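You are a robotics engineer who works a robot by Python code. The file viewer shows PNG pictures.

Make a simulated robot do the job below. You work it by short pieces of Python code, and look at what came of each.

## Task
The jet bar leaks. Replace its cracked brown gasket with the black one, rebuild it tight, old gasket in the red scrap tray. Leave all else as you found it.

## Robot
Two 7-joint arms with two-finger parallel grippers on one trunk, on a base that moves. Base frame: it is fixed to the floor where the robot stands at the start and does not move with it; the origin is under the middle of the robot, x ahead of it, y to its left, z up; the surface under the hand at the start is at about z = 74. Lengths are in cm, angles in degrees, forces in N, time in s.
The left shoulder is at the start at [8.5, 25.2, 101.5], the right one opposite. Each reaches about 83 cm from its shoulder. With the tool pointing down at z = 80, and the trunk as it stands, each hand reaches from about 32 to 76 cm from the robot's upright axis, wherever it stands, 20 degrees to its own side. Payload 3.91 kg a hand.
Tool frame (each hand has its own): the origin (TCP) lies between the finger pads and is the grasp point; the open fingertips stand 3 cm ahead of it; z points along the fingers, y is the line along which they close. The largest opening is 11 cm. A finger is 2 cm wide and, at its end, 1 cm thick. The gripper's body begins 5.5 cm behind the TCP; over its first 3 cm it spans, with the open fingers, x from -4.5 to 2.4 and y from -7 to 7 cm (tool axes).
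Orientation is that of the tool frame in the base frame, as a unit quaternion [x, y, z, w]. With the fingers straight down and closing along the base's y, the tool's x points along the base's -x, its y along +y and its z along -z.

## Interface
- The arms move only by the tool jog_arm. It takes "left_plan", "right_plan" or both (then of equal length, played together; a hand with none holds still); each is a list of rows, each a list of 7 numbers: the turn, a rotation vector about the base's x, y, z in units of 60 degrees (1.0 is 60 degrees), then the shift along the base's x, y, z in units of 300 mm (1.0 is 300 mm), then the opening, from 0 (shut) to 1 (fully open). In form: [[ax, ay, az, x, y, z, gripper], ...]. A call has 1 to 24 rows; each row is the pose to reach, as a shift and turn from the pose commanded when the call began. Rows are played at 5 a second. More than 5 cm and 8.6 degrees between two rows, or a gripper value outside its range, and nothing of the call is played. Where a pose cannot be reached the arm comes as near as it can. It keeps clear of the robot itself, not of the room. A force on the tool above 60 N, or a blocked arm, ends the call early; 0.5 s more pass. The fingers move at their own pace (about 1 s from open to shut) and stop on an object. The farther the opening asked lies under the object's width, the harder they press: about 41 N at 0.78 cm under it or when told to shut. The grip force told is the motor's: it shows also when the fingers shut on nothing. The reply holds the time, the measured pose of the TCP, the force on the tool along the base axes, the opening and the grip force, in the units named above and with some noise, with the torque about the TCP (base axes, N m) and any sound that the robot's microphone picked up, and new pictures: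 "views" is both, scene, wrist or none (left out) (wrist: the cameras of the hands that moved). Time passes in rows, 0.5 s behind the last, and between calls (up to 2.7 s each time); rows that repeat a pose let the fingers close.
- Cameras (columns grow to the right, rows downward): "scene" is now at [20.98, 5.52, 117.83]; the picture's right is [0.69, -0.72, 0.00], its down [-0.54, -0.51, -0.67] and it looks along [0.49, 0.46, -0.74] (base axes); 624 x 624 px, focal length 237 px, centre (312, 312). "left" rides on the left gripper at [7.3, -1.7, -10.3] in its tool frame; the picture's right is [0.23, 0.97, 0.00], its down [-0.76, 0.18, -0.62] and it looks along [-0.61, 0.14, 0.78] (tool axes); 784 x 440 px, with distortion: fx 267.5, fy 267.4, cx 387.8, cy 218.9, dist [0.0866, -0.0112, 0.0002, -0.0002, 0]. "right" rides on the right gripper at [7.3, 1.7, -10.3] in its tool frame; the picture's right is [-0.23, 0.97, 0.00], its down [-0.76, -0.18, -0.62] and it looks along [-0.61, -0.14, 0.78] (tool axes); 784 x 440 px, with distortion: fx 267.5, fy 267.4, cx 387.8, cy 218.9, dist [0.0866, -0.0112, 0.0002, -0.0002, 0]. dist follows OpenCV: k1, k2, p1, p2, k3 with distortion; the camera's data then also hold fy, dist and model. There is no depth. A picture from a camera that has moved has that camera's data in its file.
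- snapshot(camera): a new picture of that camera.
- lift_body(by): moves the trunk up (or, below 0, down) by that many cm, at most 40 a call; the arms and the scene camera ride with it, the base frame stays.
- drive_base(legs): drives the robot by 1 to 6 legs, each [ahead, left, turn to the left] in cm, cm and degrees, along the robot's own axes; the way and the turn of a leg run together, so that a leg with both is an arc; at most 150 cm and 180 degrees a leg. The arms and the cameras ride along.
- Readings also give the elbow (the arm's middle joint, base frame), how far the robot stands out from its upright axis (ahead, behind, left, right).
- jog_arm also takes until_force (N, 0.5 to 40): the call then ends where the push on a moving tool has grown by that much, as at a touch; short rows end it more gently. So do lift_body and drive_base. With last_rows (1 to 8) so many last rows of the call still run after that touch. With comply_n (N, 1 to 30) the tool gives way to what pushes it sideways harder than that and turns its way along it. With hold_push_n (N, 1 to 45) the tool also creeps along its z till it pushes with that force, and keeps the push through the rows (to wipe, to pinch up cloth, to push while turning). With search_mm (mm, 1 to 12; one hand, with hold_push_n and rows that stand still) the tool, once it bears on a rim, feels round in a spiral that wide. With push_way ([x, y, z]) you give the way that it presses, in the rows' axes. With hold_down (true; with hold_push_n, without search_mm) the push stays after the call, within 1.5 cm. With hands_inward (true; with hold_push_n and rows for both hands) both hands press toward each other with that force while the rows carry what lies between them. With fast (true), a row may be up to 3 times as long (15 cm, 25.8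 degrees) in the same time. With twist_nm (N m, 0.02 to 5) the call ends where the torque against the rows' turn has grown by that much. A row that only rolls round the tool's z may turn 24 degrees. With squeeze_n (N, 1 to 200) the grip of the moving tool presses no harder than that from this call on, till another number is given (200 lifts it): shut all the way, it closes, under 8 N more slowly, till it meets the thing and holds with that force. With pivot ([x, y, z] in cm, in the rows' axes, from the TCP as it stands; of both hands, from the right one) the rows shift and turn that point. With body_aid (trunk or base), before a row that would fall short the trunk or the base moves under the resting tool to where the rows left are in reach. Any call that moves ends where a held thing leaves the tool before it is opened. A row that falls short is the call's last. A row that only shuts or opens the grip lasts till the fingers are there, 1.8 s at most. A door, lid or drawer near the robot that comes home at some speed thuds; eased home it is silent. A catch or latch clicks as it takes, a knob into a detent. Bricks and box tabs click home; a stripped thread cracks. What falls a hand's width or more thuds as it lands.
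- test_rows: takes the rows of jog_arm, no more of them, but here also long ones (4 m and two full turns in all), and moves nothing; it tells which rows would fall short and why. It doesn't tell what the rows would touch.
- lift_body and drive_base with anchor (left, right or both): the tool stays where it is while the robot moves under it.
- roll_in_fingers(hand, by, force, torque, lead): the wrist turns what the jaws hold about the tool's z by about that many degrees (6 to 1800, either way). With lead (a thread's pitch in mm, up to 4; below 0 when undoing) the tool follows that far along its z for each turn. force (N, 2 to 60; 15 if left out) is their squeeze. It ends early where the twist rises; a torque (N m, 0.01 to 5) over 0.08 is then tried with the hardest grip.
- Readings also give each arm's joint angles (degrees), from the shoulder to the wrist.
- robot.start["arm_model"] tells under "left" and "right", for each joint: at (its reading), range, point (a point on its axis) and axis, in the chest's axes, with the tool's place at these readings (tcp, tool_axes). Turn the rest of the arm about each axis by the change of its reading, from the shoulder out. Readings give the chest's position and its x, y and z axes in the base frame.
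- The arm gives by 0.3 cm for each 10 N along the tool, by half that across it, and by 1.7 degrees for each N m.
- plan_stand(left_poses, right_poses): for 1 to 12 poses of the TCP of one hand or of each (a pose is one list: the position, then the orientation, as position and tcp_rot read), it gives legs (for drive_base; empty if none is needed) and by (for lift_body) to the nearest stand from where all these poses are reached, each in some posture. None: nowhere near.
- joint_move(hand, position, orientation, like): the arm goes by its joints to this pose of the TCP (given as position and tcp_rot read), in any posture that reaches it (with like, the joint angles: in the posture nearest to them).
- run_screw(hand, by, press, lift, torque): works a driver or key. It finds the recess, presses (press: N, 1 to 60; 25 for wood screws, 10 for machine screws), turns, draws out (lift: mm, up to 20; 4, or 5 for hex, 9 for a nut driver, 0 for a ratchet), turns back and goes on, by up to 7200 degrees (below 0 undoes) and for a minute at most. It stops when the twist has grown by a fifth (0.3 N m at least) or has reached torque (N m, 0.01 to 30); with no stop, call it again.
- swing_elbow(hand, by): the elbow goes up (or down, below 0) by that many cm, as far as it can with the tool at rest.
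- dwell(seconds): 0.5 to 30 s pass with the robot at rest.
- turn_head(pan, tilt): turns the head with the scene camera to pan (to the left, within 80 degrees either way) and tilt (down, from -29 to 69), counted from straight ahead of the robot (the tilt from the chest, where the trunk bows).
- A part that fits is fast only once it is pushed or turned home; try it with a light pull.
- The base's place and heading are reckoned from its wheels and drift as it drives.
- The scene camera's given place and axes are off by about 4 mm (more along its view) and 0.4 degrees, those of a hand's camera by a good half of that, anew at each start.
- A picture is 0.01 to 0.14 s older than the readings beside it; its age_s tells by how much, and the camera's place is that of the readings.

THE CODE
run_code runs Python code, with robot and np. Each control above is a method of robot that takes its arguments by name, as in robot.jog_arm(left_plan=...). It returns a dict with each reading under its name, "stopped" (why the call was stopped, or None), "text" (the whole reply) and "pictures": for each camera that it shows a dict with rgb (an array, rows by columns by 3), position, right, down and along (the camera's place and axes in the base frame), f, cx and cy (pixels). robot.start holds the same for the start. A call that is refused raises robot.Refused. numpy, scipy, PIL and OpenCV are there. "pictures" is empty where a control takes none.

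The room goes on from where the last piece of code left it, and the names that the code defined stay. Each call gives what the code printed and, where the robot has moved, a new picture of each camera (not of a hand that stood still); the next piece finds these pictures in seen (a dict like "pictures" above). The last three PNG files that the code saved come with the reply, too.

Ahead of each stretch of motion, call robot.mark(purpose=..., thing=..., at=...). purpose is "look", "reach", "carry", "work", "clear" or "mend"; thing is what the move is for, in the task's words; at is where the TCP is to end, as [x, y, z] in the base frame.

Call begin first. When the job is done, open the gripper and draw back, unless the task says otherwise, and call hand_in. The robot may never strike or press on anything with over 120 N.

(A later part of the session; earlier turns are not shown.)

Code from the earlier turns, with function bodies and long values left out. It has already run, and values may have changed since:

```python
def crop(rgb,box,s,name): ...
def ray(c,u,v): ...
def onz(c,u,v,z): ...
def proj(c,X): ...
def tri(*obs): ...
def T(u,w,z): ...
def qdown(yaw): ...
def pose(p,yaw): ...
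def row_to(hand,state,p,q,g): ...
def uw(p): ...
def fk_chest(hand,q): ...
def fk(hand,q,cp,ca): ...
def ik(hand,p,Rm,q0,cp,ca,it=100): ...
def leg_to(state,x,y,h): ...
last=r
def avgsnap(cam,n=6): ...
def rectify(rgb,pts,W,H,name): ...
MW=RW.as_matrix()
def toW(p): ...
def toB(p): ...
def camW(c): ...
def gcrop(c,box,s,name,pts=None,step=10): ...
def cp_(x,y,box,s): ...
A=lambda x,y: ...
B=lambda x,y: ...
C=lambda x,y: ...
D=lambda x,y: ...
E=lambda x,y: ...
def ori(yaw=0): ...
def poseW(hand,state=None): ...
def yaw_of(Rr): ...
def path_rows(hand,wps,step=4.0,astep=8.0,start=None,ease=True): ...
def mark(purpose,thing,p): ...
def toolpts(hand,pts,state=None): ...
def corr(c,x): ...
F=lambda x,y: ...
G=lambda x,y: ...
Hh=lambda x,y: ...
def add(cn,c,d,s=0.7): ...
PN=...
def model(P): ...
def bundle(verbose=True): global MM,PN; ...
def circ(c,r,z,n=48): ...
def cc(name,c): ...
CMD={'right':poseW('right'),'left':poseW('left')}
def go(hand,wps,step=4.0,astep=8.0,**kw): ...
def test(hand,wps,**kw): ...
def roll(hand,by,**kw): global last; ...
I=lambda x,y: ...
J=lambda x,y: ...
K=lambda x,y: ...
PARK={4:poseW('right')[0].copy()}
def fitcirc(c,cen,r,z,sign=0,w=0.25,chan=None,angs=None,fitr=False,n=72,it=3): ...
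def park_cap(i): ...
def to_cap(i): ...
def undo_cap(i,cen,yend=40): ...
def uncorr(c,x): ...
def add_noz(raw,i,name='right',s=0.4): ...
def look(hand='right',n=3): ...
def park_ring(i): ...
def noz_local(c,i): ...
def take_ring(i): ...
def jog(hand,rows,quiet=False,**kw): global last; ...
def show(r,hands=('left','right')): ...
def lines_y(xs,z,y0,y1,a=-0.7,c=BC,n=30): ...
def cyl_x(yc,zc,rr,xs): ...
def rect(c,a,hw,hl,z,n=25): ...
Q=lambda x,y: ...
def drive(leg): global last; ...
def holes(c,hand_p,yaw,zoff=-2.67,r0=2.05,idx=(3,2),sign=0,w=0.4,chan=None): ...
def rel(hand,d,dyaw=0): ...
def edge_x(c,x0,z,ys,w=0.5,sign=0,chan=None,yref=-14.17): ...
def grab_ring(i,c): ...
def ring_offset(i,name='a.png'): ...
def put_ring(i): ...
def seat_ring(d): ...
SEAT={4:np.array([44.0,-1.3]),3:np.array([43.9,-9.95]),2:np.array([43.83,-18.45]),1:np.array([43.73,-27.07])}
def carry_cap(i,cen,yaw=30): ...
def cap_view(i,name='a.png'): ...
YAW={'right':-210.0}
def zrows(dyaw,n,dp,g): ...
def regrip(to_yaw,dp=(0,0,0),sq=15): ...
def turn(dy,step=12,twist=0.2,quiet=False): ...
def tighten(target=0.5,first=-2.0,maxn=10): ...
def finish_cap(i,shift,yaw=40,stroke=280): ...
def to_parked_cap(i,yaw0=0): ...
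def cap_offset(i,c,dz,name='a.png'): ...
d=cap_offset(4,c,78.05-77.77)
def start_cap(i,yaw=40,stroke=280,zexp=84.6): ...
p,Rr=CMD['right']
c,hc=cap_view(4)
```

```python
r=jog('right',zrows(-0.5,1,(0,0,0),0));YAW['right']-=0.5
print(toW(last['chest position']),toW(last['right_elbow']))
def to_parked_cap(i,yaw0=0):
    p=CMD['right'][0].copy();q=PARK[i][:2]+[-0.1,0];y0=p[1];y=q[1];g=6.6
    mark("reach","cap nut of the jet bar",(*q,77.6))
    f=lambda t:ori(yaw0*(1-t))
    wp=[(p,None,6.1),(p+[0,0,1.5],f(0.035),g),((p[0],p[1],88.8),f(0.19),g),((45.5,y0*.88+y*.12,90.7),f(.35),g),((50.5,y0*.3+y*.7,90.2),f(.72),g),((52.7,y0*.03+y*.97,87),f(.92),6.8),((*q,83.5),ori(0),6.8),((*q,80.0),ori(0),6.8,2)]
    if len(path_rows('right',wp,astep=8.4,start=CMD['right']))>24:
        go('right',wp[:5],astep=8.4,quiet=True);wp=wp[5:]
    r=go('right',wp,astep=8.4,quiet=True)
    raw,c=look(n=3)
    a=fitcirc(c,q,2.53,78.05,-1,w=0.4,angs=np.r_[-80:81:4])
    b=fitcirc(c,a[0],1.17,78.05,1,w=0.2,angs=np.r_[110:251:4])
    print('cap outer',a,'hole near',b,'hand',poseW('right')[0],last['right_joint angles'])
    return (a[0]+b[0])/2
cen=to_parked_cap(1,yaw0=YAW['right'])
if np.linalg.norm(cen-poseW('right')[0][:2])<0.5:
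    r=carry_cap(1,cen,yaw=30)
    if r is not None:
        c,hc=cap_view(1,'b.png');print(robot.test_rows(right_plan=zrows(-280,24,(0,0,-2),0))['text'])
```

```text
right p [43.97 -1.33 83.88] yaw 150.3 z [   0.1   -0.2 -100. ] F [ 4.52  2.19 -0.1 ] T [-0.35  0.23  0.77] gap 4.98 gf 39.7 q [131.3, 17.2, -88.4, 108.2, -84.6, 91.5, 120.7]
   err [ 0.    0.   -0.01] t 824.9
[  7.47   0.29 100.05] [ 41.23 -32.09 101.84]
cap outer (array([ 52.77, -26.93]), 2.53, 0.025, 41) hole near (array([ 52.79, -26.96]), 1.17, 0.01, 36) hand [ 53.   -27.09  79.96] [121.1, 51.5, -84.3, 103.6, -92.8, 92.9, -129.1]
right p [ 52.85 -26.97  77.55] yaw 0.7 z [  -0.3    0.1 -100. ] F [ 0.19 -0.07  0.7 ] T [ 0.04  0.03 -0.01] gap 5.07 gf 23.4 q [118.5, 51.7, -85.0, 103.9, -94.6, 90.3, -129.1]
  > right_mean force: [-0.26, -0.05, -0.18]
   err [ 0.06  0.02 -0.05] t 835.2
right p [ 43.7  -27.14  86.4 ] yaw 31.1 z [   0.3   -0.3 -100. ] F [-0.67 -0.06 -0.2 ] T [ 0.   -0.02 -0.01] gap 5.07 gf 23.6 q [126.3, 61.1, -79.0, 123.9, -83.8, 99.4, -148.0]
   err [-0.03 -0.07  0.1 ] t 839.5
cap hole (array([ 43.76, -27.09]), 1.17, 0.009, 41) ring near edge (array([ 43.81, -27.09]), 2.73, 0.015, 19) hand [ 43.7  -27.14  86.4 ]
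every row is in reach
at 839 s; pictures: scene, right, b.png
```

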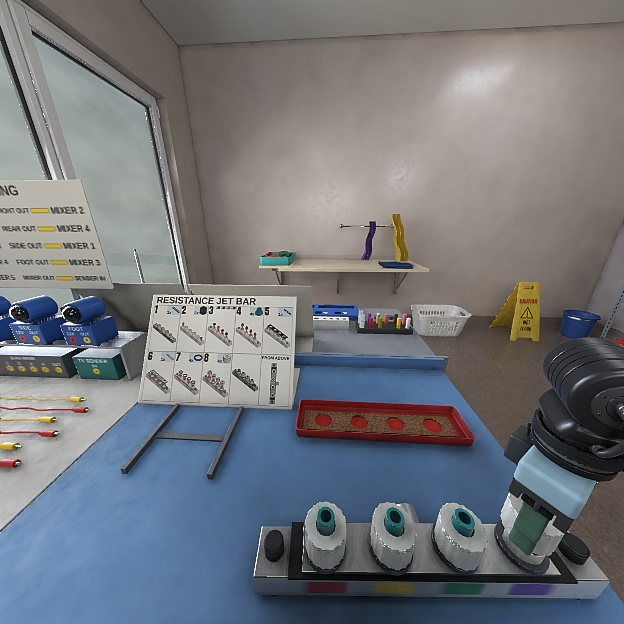

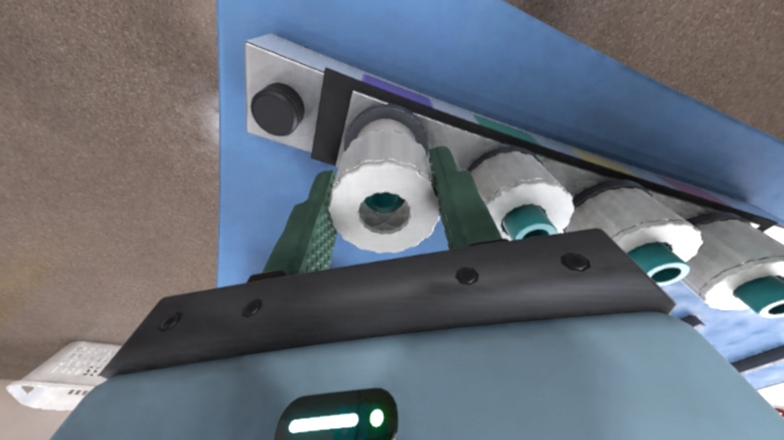

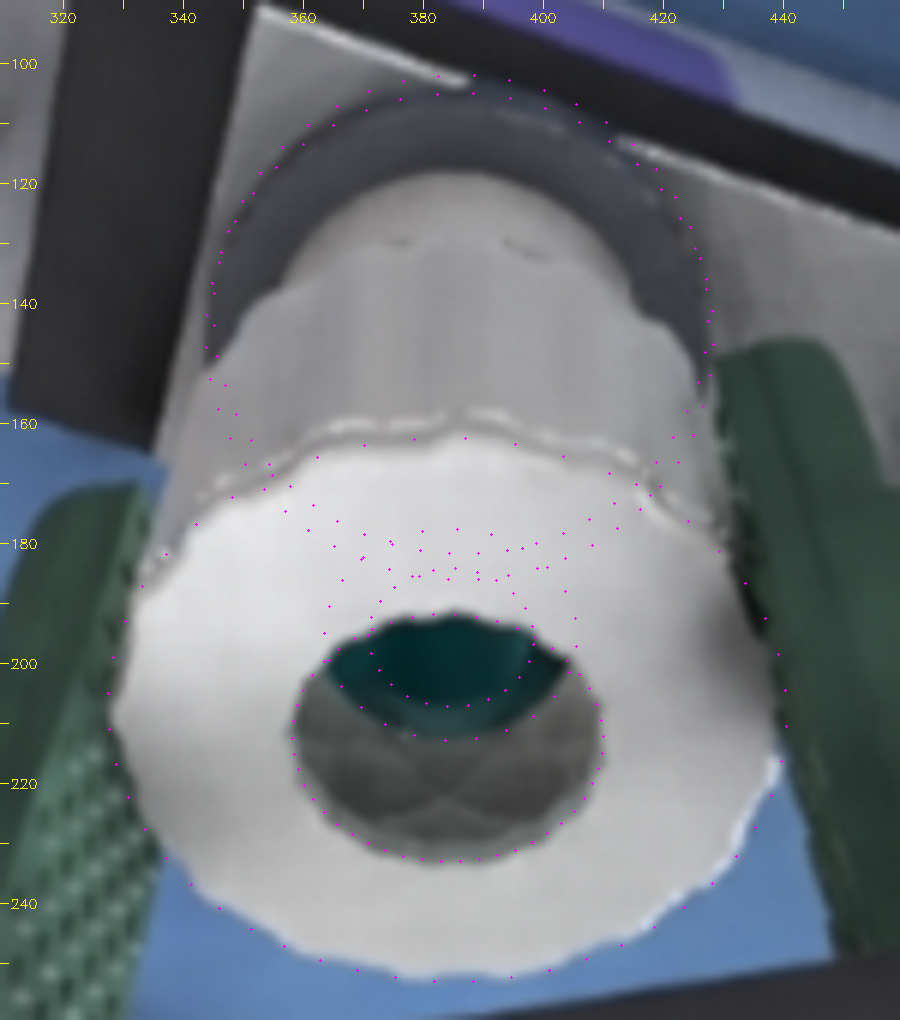

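```python
r=start_cap(1,yaw=30,zexp=84.65)
c,hc=cap_view(1);print(noz_local(c,1))
```

```text
STOPPED stopped in row 3 (right hand): the force on the tool changed by as much as was asked; the commanded pose now lies on the row's line, as far along as the tool got
right p [ 43.71 -27.15  86.35] yaw 31.1 z [   0.3   -0.3 -100. ] F [-0.24 -0.34  0.3 ] T [-0.    0.02  0.03] gap 5.07 gf 23.9 q [126.2, 61.1, -79.0, 123.9, -83.8, 99.3, -148.0]
   err [-0.02 -0.08  0.05] t 840.5
CHECK
cap hole (array([ 43.76, -27.08]), 1.17, 0.008, 41) ring near edge (array([ 43.82, -27.09]), 2.73, 0.017, 19) hand [ 43.71 -27.15  86.35]
(array([ 43.75, -27.15]), 0.68, 0.03, 50)
at 840 s; pictures: scene, a.png
```

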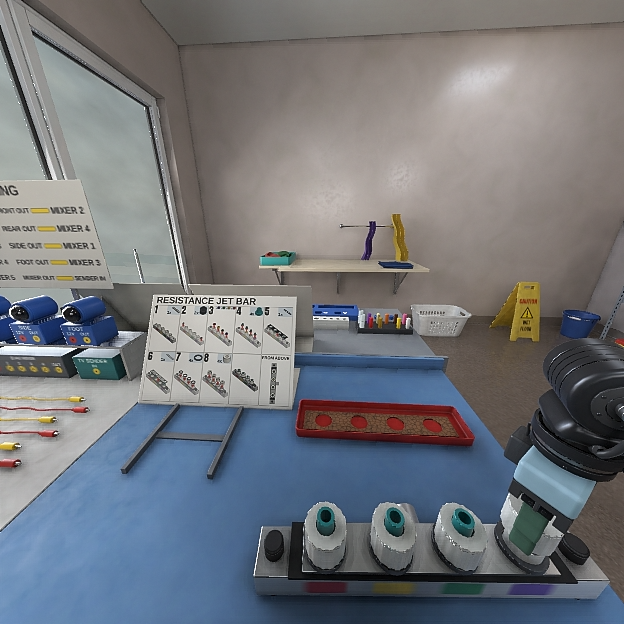

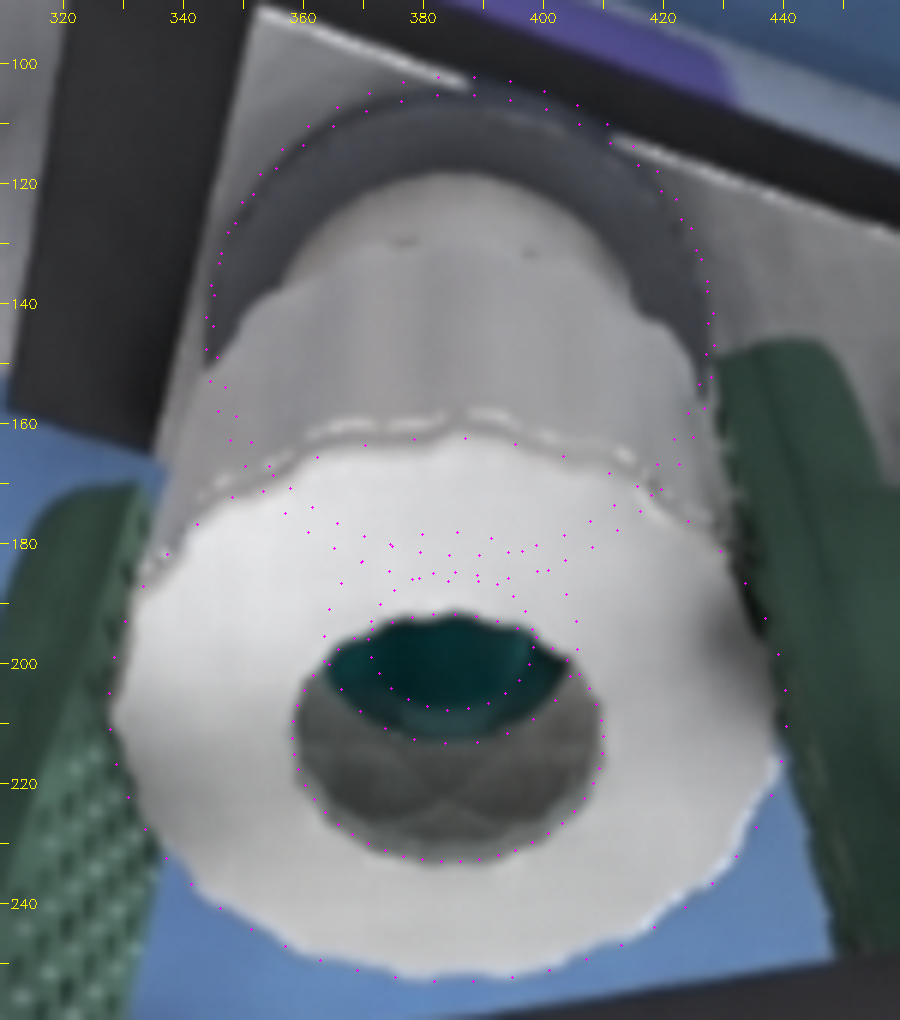

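```python
pm,Rm=poseW('right');yw=yaw_of(Rm);zt=pm[2]+0.5;zb=pm[2]-3.55
far=np.array([np.cos(np.radians(yw)),np.sin(np.radians(yw))])
top=fitcirc(c,pm[:2],2.53,zt,0,w=0.25,angs=yw+np.r_[-75:76:3]);hole=fitcirc(c,pm[:2],1.17,zt,1,w=0.2,angs=yw+np.r_[100:261:4])
bot=fitcirc(c,pm[:2]+0.1*far,2.53,zb,-1,w=0.3,angs=yw+np.r_[118:142:2,218:242:2])
neck=fitcirc(c,pm[:2],1.9,80.0,-1,w=0.3,angs=yw+np.r_[130:231:3])
print('top',top,'hole',hole,'bottom',bot,'neck',neck)
gcrop(c,(325,95,445,260),7,'a.png',np.vstack([circ(hole[0],2.53,zt,72),circ(hole[0],2.53,zb,72),circ(hole[0],1.9,80.0,72),circ(hole[0],1.17,zt-1.15,36)]))
s50=cc('scene',camW(avgsnap('scene',4)));gcrop(s50,(480,470,620,600),8,'b.png')
```

```text
top (array([ 43.65, -27.11]), 2.53, 0.031, 51) hole (array([ 43.73, -27.09]), 1.17, 0.01, 41) bottom (array([ 43.88, -27.06]), 2.53, 0.019, 17) neck (array([ 43.7 , -27.19]), 1.9, 0.001, 34)
at 840 s; pictures: a.png, b.png
```

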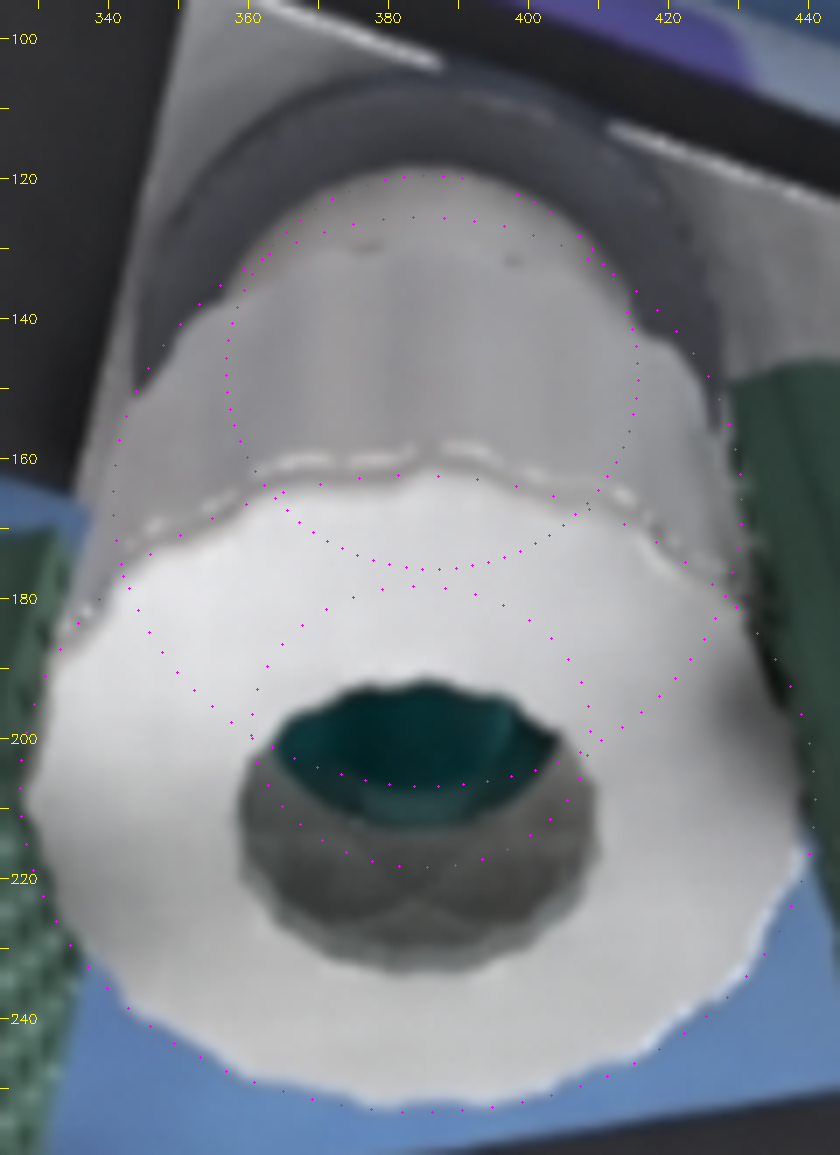

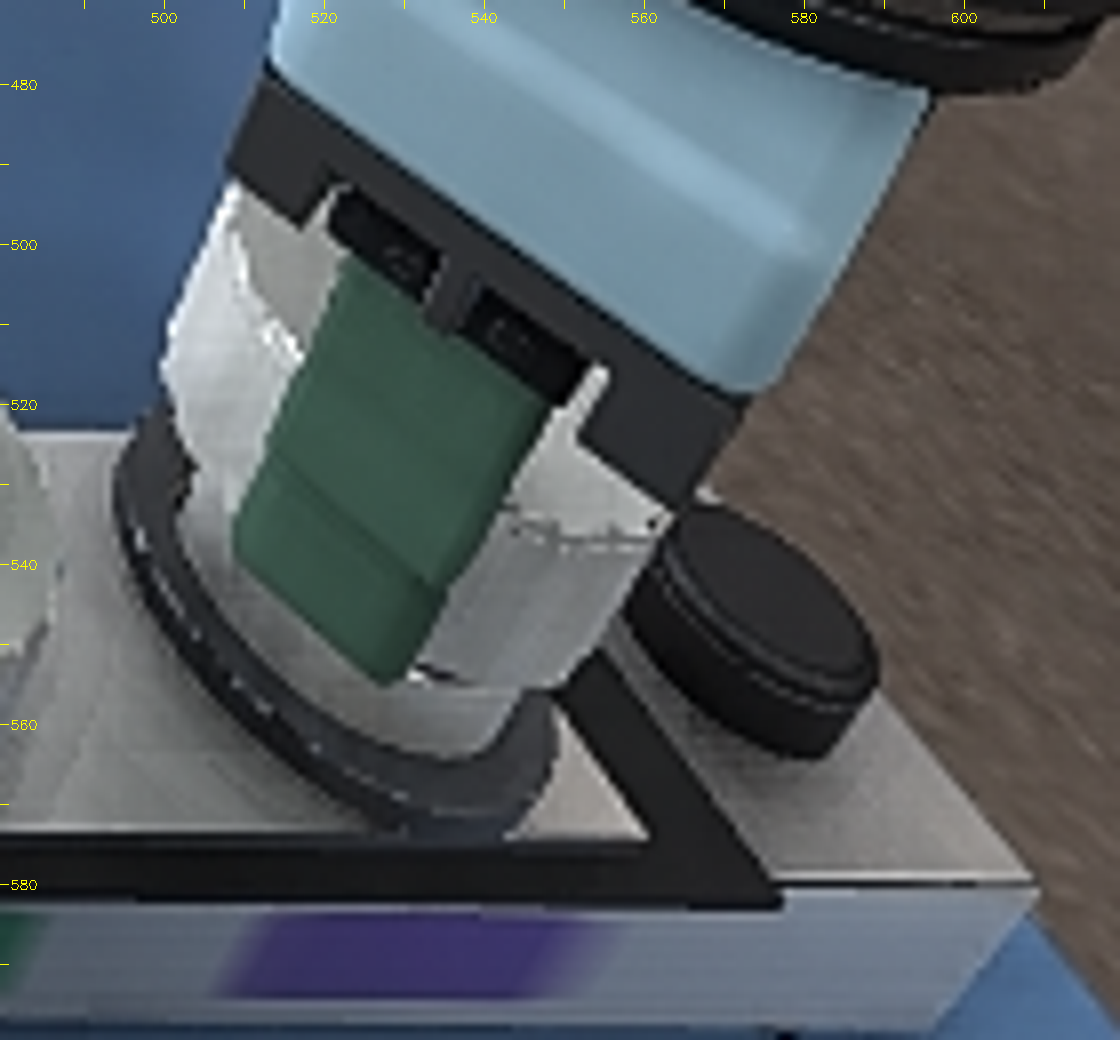

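```python
p,Rr=CMD['right']
r=go('right',[(p+[-0.1,-0.1,0.1],None,0),(p+[-0.1,-0.1,0.1],None,0)],quiet=True)
r=start_cap(1,yaw=30,zexp=84.65)
c,hc=cap_view(1);print(noz_local(c,1))
```

```text
STOPPED stopped in row 9 (right hand): the force on the tool changed by as much as was asked; the commanded pose now lies on the row's line, as far along as the tool got
right p [ 43.57 -27.12  85.49] yaw 31.1 z [   0.3   -0.3 -100. ] F [ 0.34 -0.78  0.2 ] T [-0.03  0.01  0.  ] gap 5.07 gf 23.5 q [125.1, 61.3, -79.2, 124.3, -84.9, 98.6, -148.0]
   err [-0.06  0.05  0.  ] t 843.3
CHECK
cap hole (array([ 43.7, -27.2]), 1.17, 0.009, 41) ring near edge (array([ 43.81, -27.2 ]), 2.73, 0.012, 19) hand [ 43.57 -27.12  85.49]
(array([ 43.82, -27.23]), 0.68, 0.008, 72)
at 843 s; pictures: scene, right, a.png
```

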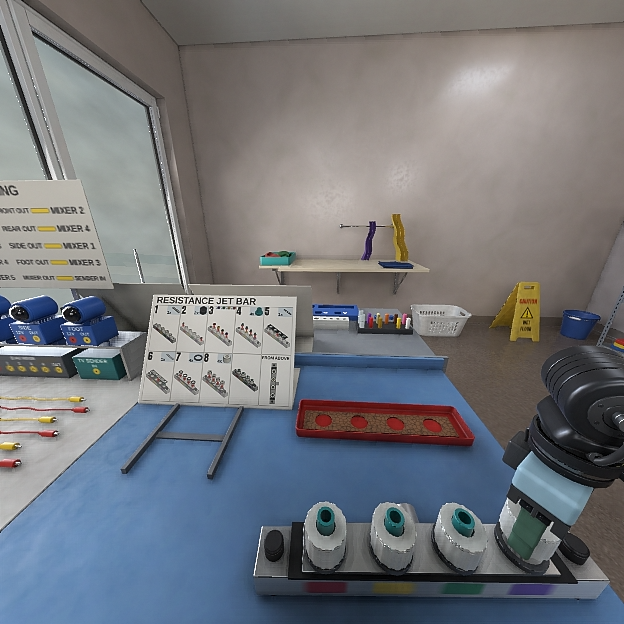

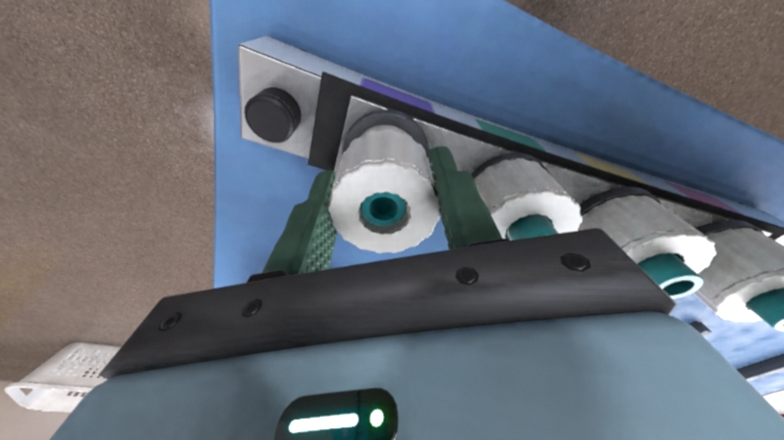

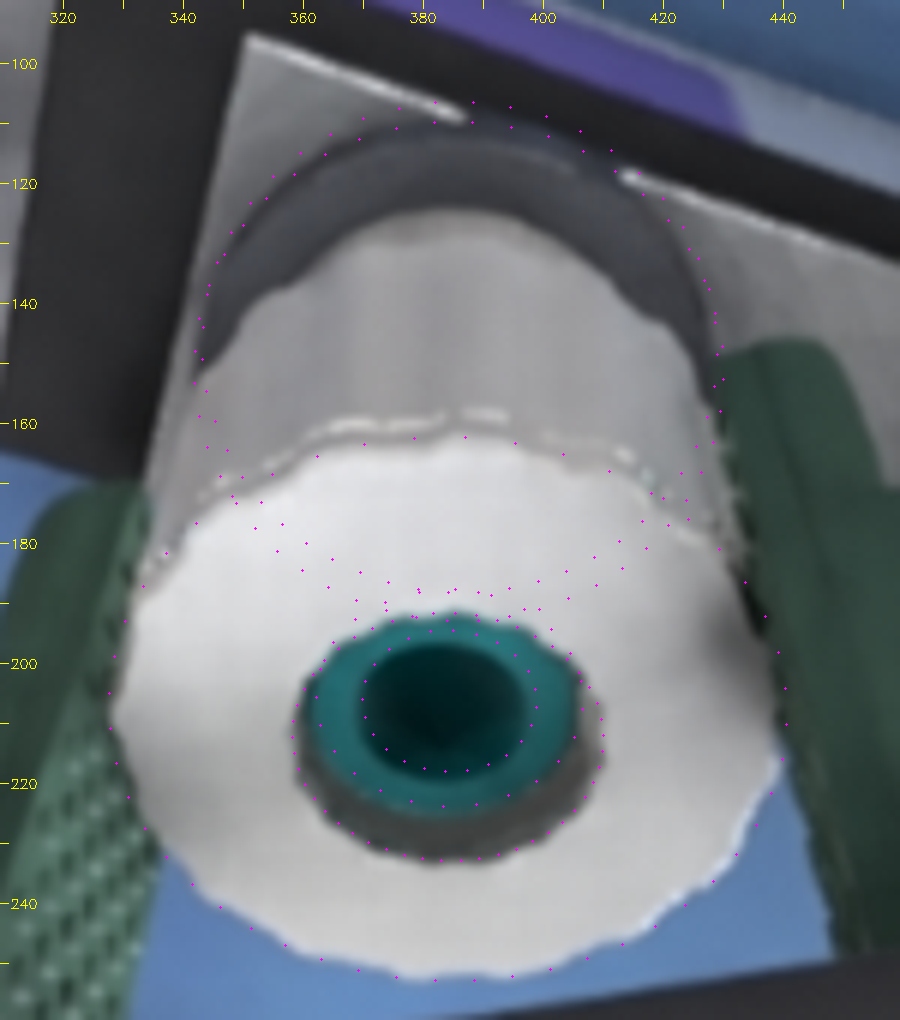

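```python
print(poseW('right'), CMD['right'][0], YAW)
print(last['text'])
```

```text
(array([ 43.57, -27.12,  85.49]), Rotation.from_matrix(array([[-0.86, -0.52,  0.  ],
                            [-0.52,  0.86, -0.  ],
                            [-0.  , -0.  , -1.  ]]))) [ 43.63 -27.17  85.49] {'right': np.float64(-212.1268768680817)}
clock: 843.3
left_position: [111.17, 62.11, 102.57]
left_tcp_rot: [0.564, 0.826, 0.0, -0.001]
left_contact_force: [-0.5, -1.0, -0.2]
left_torque: [0.03, 0.0, 0.0]
left_finger_gap: 11.01
left_grip_force: 0.1
left_joint angles: [51.0, 115.4, 5.2, 108.3, 120.5, -100.9, 19.1]
left_elbow: [107.4, 91.76, 114.23]
right_position: [43.61, 28.63, 85.49]
right_tcp_rot: [0.32, 0.947, -0.002, 0.0]
right_contact_force: [-0.6, -0.6, 0.2]
right_torque: [0.0, 0.03, 0.0]
right_finger_gap: 5.07
right_grip_force: 23.5
right_joint angles: [125.1, 61.3, -79.2, 124.3, -84.9, 98.6, -148.0]
right_elbow: [13.72, 34.06, 99.68]
right joints allow a turn about the tool's z of: [320.0, -20.0]
trunk travel left (down, up): [-25.3, 26.1]
robot x, y, heading: [52.8, 79.27, -68.9]
stands out: [48.7, 32.1, 62.7, 59.8]
chest position: [55.67, 72.43, 100.68]
chest axes: [[0.2943, -0.7531, -0.5884], [0.9314, 0.364, 0.0], [0.2142, -0.5481, 0.8086]]
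head pan, tilt: [0.0, 20.1]
stopped in row 9 (right hand): the force on the tool changed by as much as was asked; the commanded pose now lies on the row's line, as far along as the tool got
at 843 s; pictures: none, as the robot has not moved
```

```python
c,hole=cap_view(1)
print(noz_local(c,1))
cs=cc('scene',camW(avgsnap('scene',4)))
gcrop(cs,(240,490,624,615),3,'b.png',None)
gcrop(c,(200,20,600,330),2,'c.png',None)
```

```text
cap hole (array([ 43.7, -27.2]), 1.17, 0.013, 41) ring near edge (array([ 43.81, -27.2 ]), 2.73, 0.016, 18) hand [ 43.57 -27.12  85.49]
(array([ 43.82, -27.23]), 0.68, 0.008, 72)
at 843 s; pictures: a.png, b.png, c.png
```

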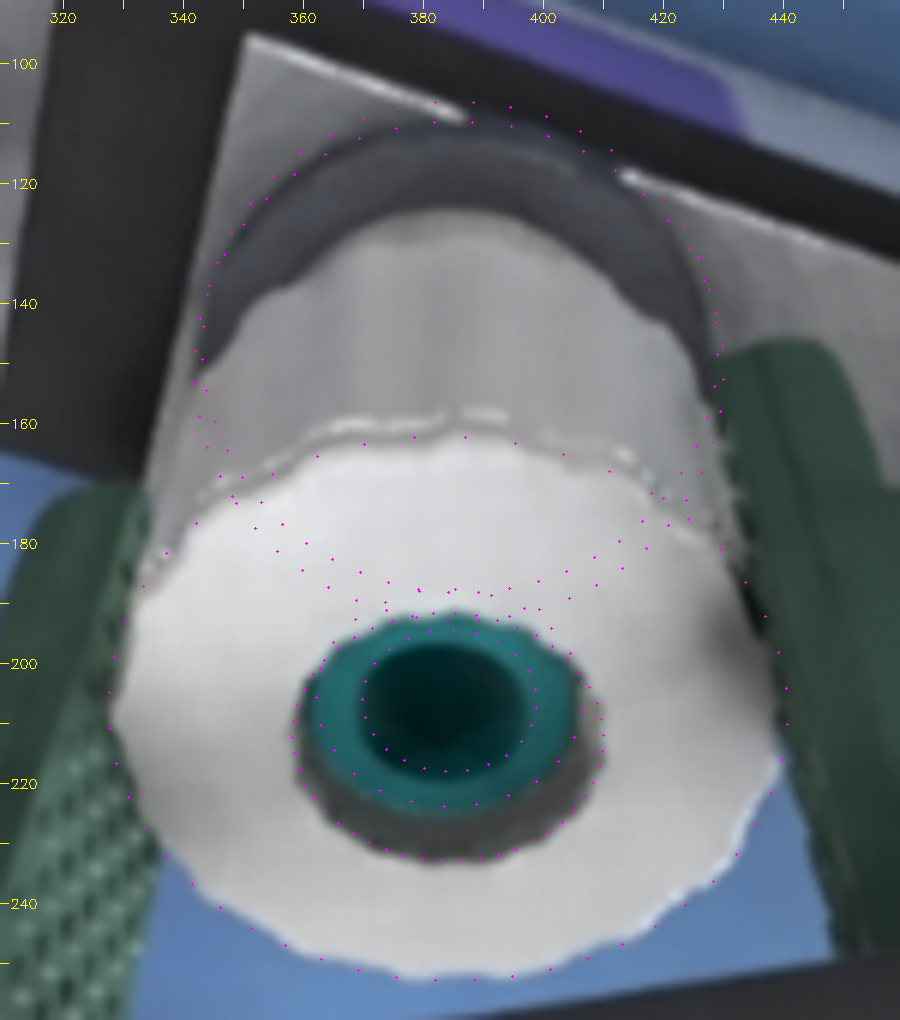

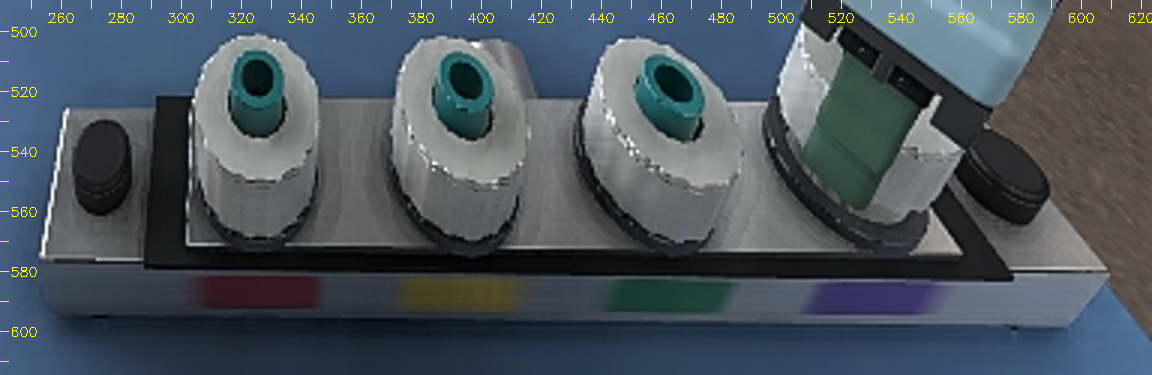

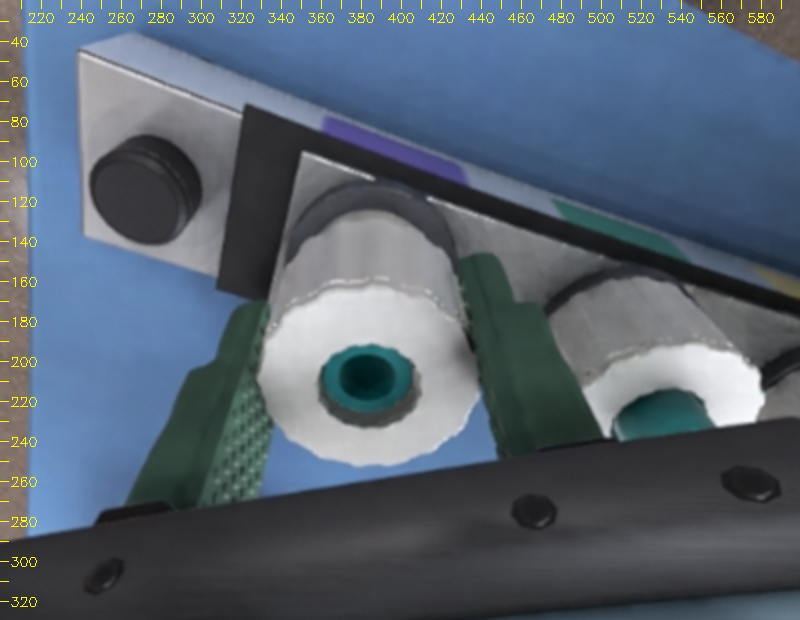

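```python
p,Rr=CMD['right']
mark("carry","cap nut of the jet bar",(p[0]-0.03,p[1]-0.11,84.65))
r=go('right',[((p[0]-0.03,p[1]-0.11,85.62),None,0)])
r=start_cap(1,yaw=30,zexp=84.65)
print(poseW('right')[0],CMD['right'][0],r is not None)
```

```text
right p [ 43.64 -27.24  85.66] yaw 31.1 z [   0.3   -0.3 -100. ] F [-0.04  0.98 -0.8 ] T [-0.01  0.02 -0.03] gap 5.07 gf 23.1 q [125.2, 61.5, -79.1, 124.3, -84.8, 98.8, -148.2]
   err [0.04 0.04 0.04] t 843.9
STOPPED stopped in row 3 (right hand): the force on the tool changed by as much as was asked; the commanded pose now lies on the row's line, as far along as the tool got
right p [ 43.55 -27.21  85.42] yaw 31.1 z [   0.3   -0.3 -100. ] F [-0.19  0.07 -0.2 ] T [-0.01  0.   -0.01] gap 5.07 gf 23.4 q [125.0, 61.6, -79.1, 124.4, -84.9, 98.7, -148.2]
   err [-0.05  0.07  0.  ] t 845.1
CHECK
[ 43.55 -27.21  85.42] [ 43.6  -27.28  85.42] False
at 845 s; pictures: scene
```

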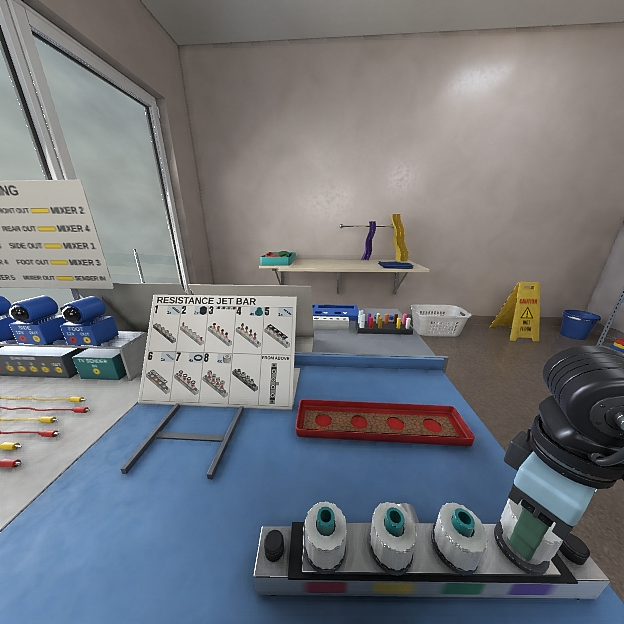

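```python
c,hole=cap_view(1)
print(noz_local(c,1))
pm,Rm=poseW('right')
print(c['position'], pm, Rm.as_matrix())
# outline of cap bottom edge vs top
z=pm[2]+0.45
pts=np.vstack([circ(hole,2.53,z,120),circ(hole,2.53,z-4.05,120),circ(hole,2.73,79.4,120)])
gcrop(c,(320,95,450,200),8,'b.png',pts)
print(SEAT, PN)
```

```text
cap hole (array([ 43.62, -27.13]), 1.17, 0.014, 41) ring near edge (array([ 43.74, -26.98]), 2.73, 0.016, 19) hand [ 43.55 -27.21  85.42]
(array([ 43.75, -27.02]), 0.68, 0.008, 72)
[ 36.48 -29.18  95.6 ] [ 43.55 -27.21  85.42] [[-0.86 -0.52  0.  ]
 [-0.52  0.86 -0.  ]
 [-0.   -0.   -1.  ]]
{4: array([44. , -1.3]), 3: array([43.9 , -9.95]), 2: array([ 43.83, -18.45]), 1: array([ 43.73, -27.07])} {'bx': np.float64(43.82606822773559), 'by': np.float64(-14.170052240942463), 'ba': np.float64(-0.6021654393780494), 'pitch': np.float64(8.588356373192992), 'zn': np.float64(85.41172438633171), 'zs': np.float64(79.13857620937499), 'zg': np.float64(78.70001197073151), 'zb': np.float64(78.33362325368276), 'sw': np.float64(2.5666875180591684), 'sl': np.float64(15.77466381049123), 'gw': np.float64(2.904617349816816), 'gl': np.float64(17.54369728419211), 'bw': np.float64(2.632160026400142), 'bl': np.float64(21.8973879974276), 'hx': np.float64(82.99459368637899), 'hy': np.float64(-20.634147850705798), 'ha': np.float64(-3.321679153325014), 'zt': np.float64(74.19632448084005), 'fdy': np.float64(0.06695563396631839), 'fdz': np.float64(-0.03524064921285701), 'fw': np.float64(0.992276779207116)}
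at 845 s; pictures: a.png, b.png
```

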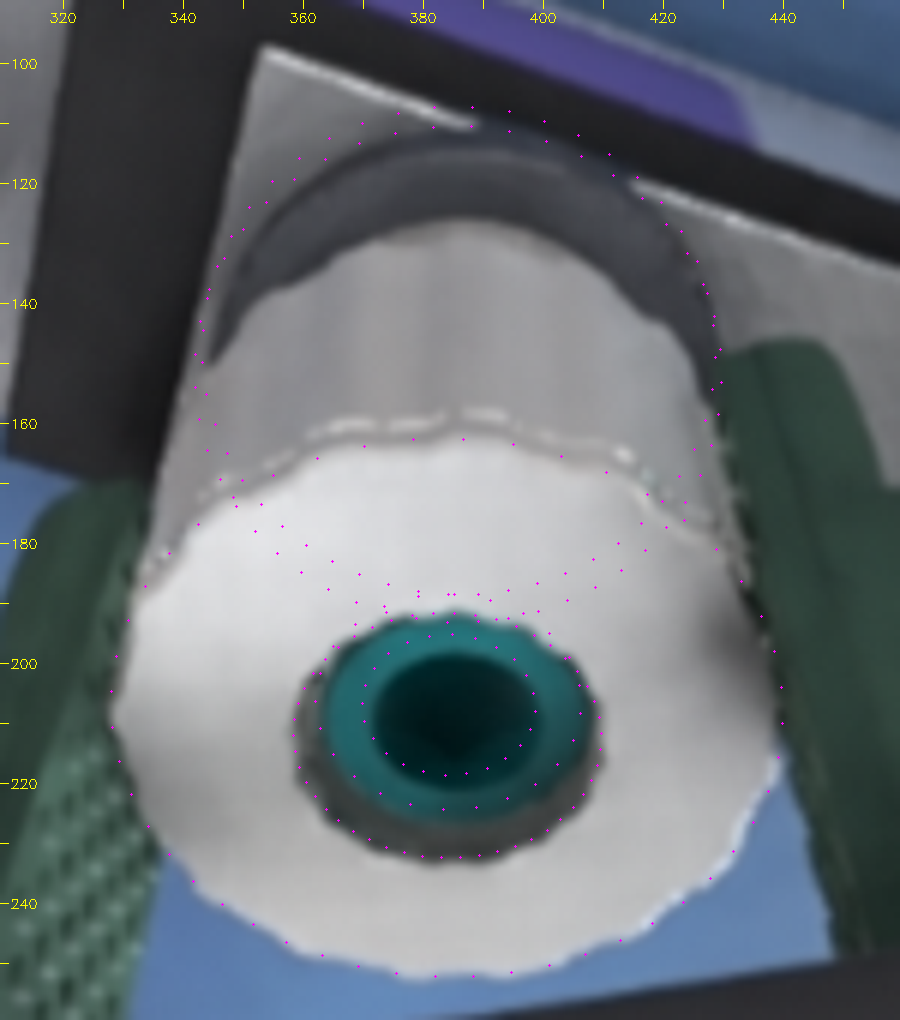

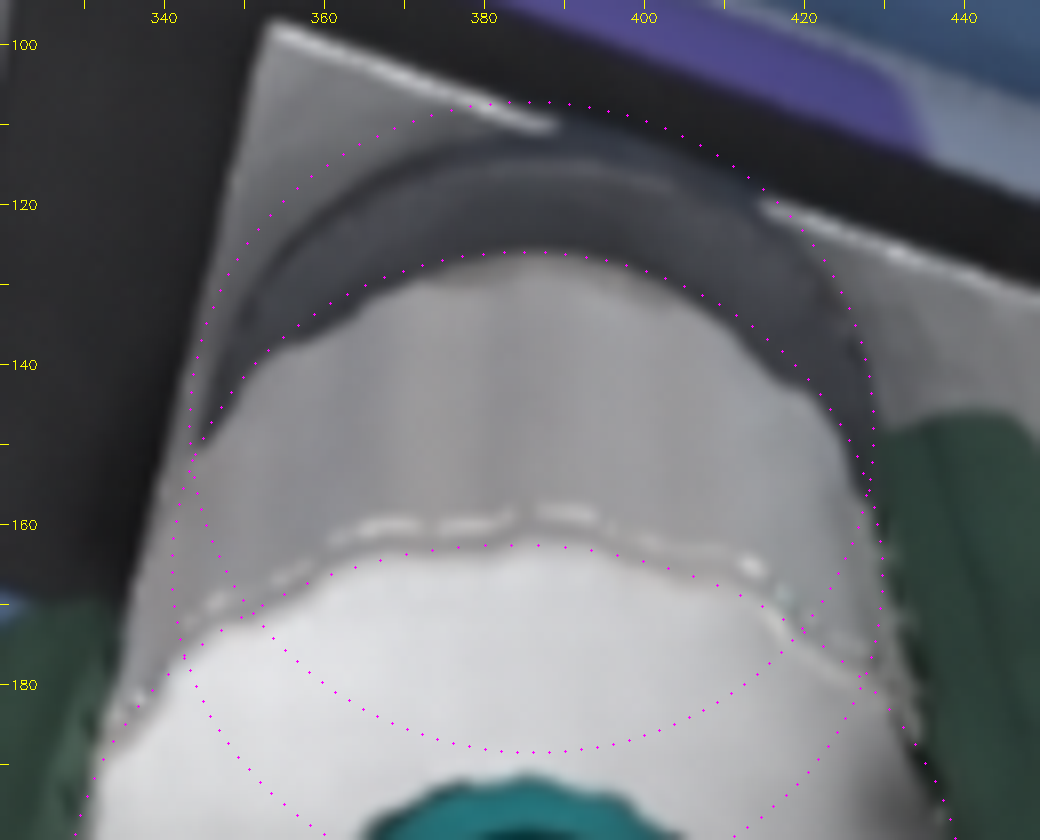

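```python
p,Rr=CMD['right']
q=(p[0]+0.16,p[1]+0.06,85.42)
mark("carry","cap nut of the jet bar",(q[0],q[1],84.65))
r=go('right',[(q,None,0)])
c,hole=cap_view(1)
print(noz_local(c,1))
```

```text
right p [ 43.7  -27.27  85.54] yaw 31.1 z [   0.3   -0.3 -100. ] F [0.78 0.34 1.7 ] T [0.01 0.02 0.01] gap 5.07 gf 23.6 q [125.0, 61.3, -79.1, 124.2, -84.9, 98.7, -148.1]
   err [-0.06 -0.05  0.12] t 845.5
cap hole (array([ 43.72, -27.07]), 1.17, 0.008, 41) ring near edge (array([ 43.78, -26.99]), 2.73, 0.001, 18) hand [ 43.7  -27.27  85.54]
(array([ 43.85, -27.02]), 0.68, 0.0, 72)
at 846 s; pictures: scene, a.png
```

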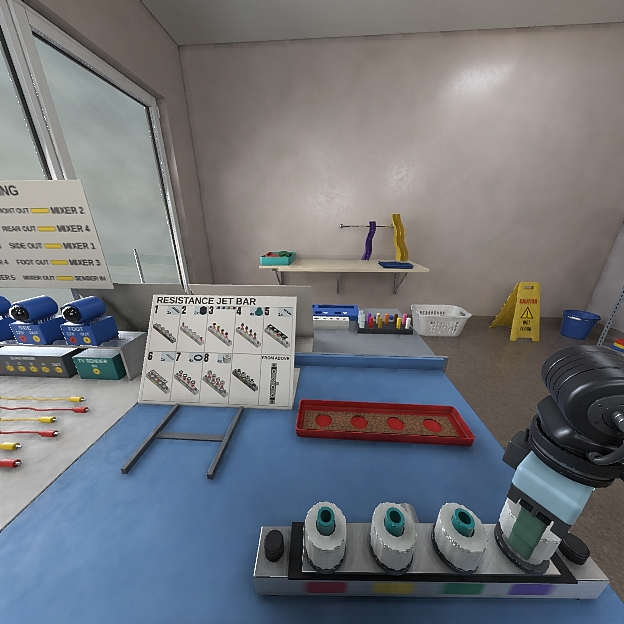

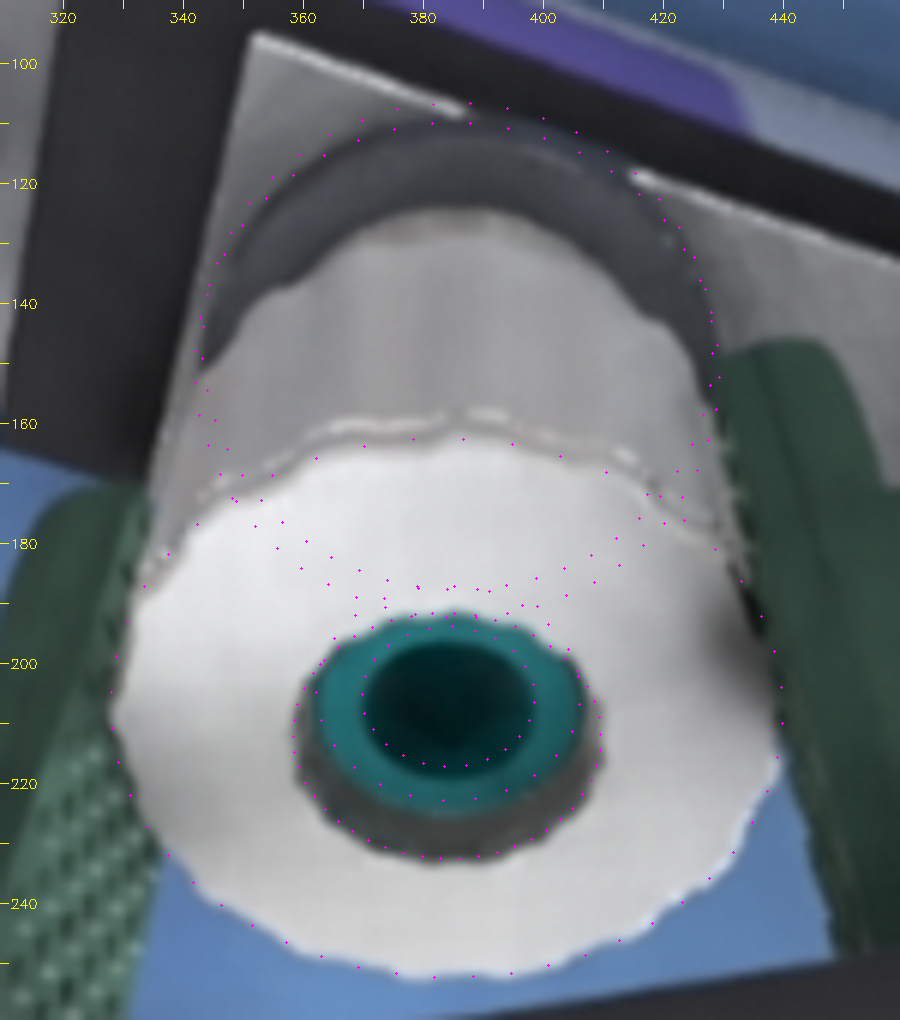

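```python
p,Rr=CMD['right']
CMD0=p.copy()
q=np.array([p[0]+0.08,p[1]+0.05,85.42])
r=go('right',[(q,None,0,0.15),((q[0],q[1],84.05),None,0,0.15)],until_force=3.5)
print(poseW('right')[0],CMD['right'][0])
c,hole=cap_view(1)
print(noz_local(c,1))
```

```text
STOPPED stopped in row 4 (right hand): the force on the tool changed by as much as was asked; the commanded pose now lies on the row's line, as far along as the tool got
right p [ 43.72 -27.27  85.54] yaw 31.1 z [   0.3   -0.3 -100. ] F [-0.15  0.17 -0.2 ] T [-0.02 -0.01 -0.02] gap 5.07 gf 23.0 q [124.9, 61.3, -79.0, 124.1, -85.0, 98.7, -148.1]
   err [-0.04 -0.05  0.12] t 846.8
[ 43.72 -27.27  85.54] [ 43.76 -27.22  85.42]
cap hole (array([ 43.74, -27.06]), 1.17, 0.008, 41) ring near edge (array([ 43.78, -26.99]), 2.73, 0.011, 19) hand [ 43.72 -27.27  85.54]
(array([ 43.85, -27.03]), 0.68, 0.0, 66)
at 847 s; pictures: scene, a.png
```

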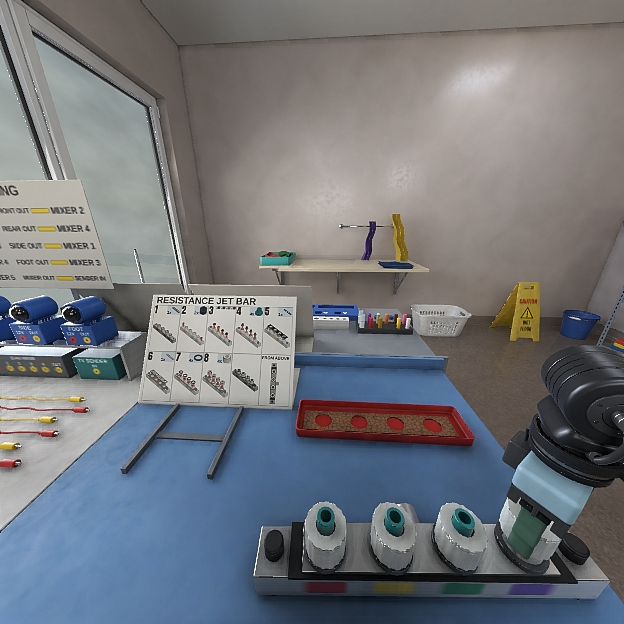

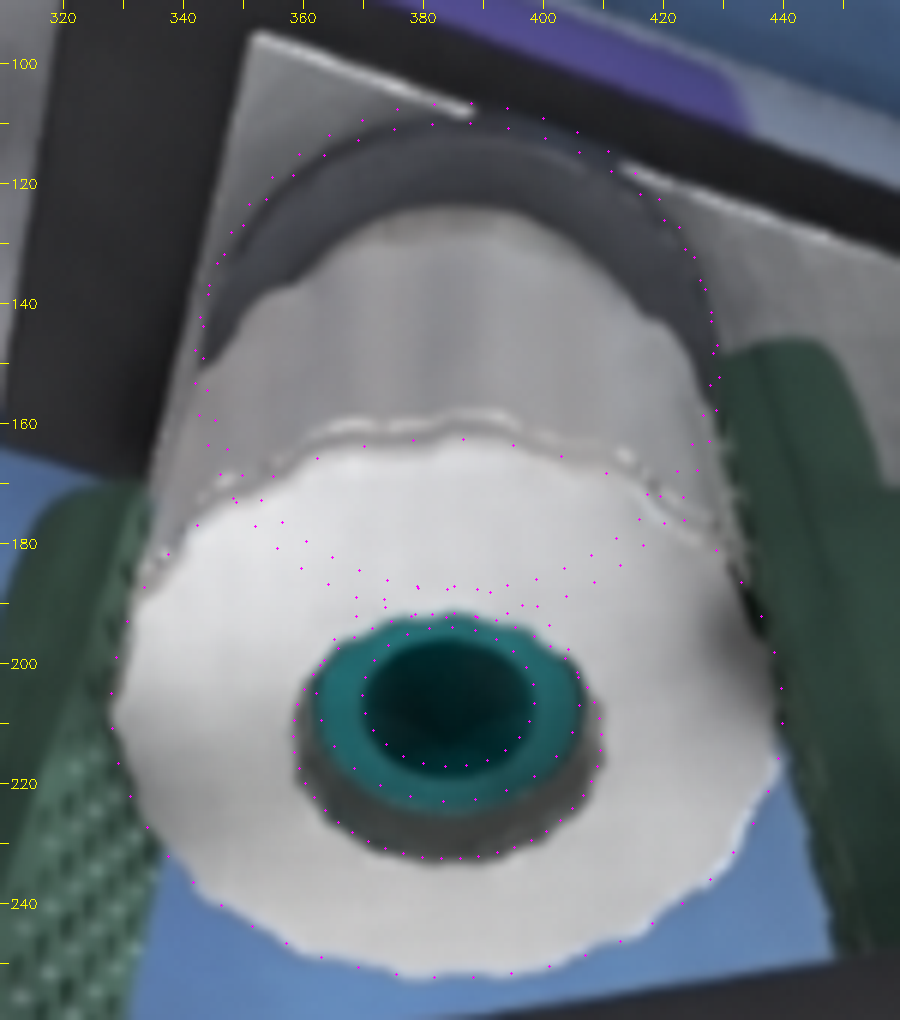

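```python
def wrench(n=12):
    F=[];T=[];P=[]
    for k in range(n):
        r=robot.snapshot(camera='right')
        if 'right_contact_force' not in r: print(r.keys()); return None
        F.append(r['right_contact_force']);T.append(r['right_torque']);P.append(r['right_position'])
    return np.mean(F,0)@MW,np.mean(T,0)@MW,np.std(T,0),np.mean(P,0)
w0=wrench()
print(w0)
```

```text
dict_keys(['stopped', 'text', 'taken', 'pictures'])
None
at 847 s; pictures: none, as the robot has not moved
```

```python
row=zrows(0,1,(0,0,-0.2),0)
r=jog('right',row*5)
print(r['text'][:1200])
```

```text
right p [ 43.74 -27.28  85.53] yaw 30.9 z [  -0.1   -0.4 -100. ] F [-2.65 -0.46  4.3 ] T [ 0.01  0.14 -0.01] gap 5.07 gf 23.6 q [124.8, 61.2, -78.9, 123.9, -84.8, 98.8, -148.3]
  > right_mean force: [-1.15, 1.99, 4.67]
   err [-0.02 -0.06  0.31] t 847.9
clock: 847.9
left_position: [111.13, 62.18, 102.56]
left_tcp_rot: [0.564, 0.826, -0.001, 0.0]
left_contact_force: [0.0, 0.2, -0.9]
left_mean force: [-0.19, -0.14, 0.02]
left_torque: [0.01, -0.01, 0.0]
left_finger_gap: 11.01
left_grip_force: 0.1
left_joint angles: [51.0, 115.4, 5.2, 108.3, 120.5, -100.9, 19.1]
left_elbow: [107.4, 91.76, 114.23]
right_position: [43.53, 28.41, 85.53]
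right_tcp_rot: [0.321, 0.947, -0.001, -0.002]
right_contact_force: [-1.4, 2.3, 4.3]
right_mean force: [-1.15, 1.99, 4.67]
right_torque: [0.14, 0.04, -0.01]
right_finger_gap: 5.07
right_grip_force: 23.6
right_joint angles: [124.8, 61.2, -78.9, 123.9, -84.8, 98.8, -148.3]
right_elbow: [13.83, 34.52, 99.33]
right joints allow a turn about the tool's z of: [320.0, -20.0]
trunk travel left (down, up): [-25.3, 26.1]
robot x, y, heading: [52.8, 79.27, -68.9]
stands out: [48.9, 32.1, 62.7, 59.8]
chest position: [55.66, 72.47, 100.68]
chest axes: [[0.2943, -0.7533, -0.5881], [0.9314, 0.364, -0.0001], [0.2141, -0.5477, 0.8088]]
head pan, tilt: [0.0, 20.1]
at 848 s; pictures: scene
```

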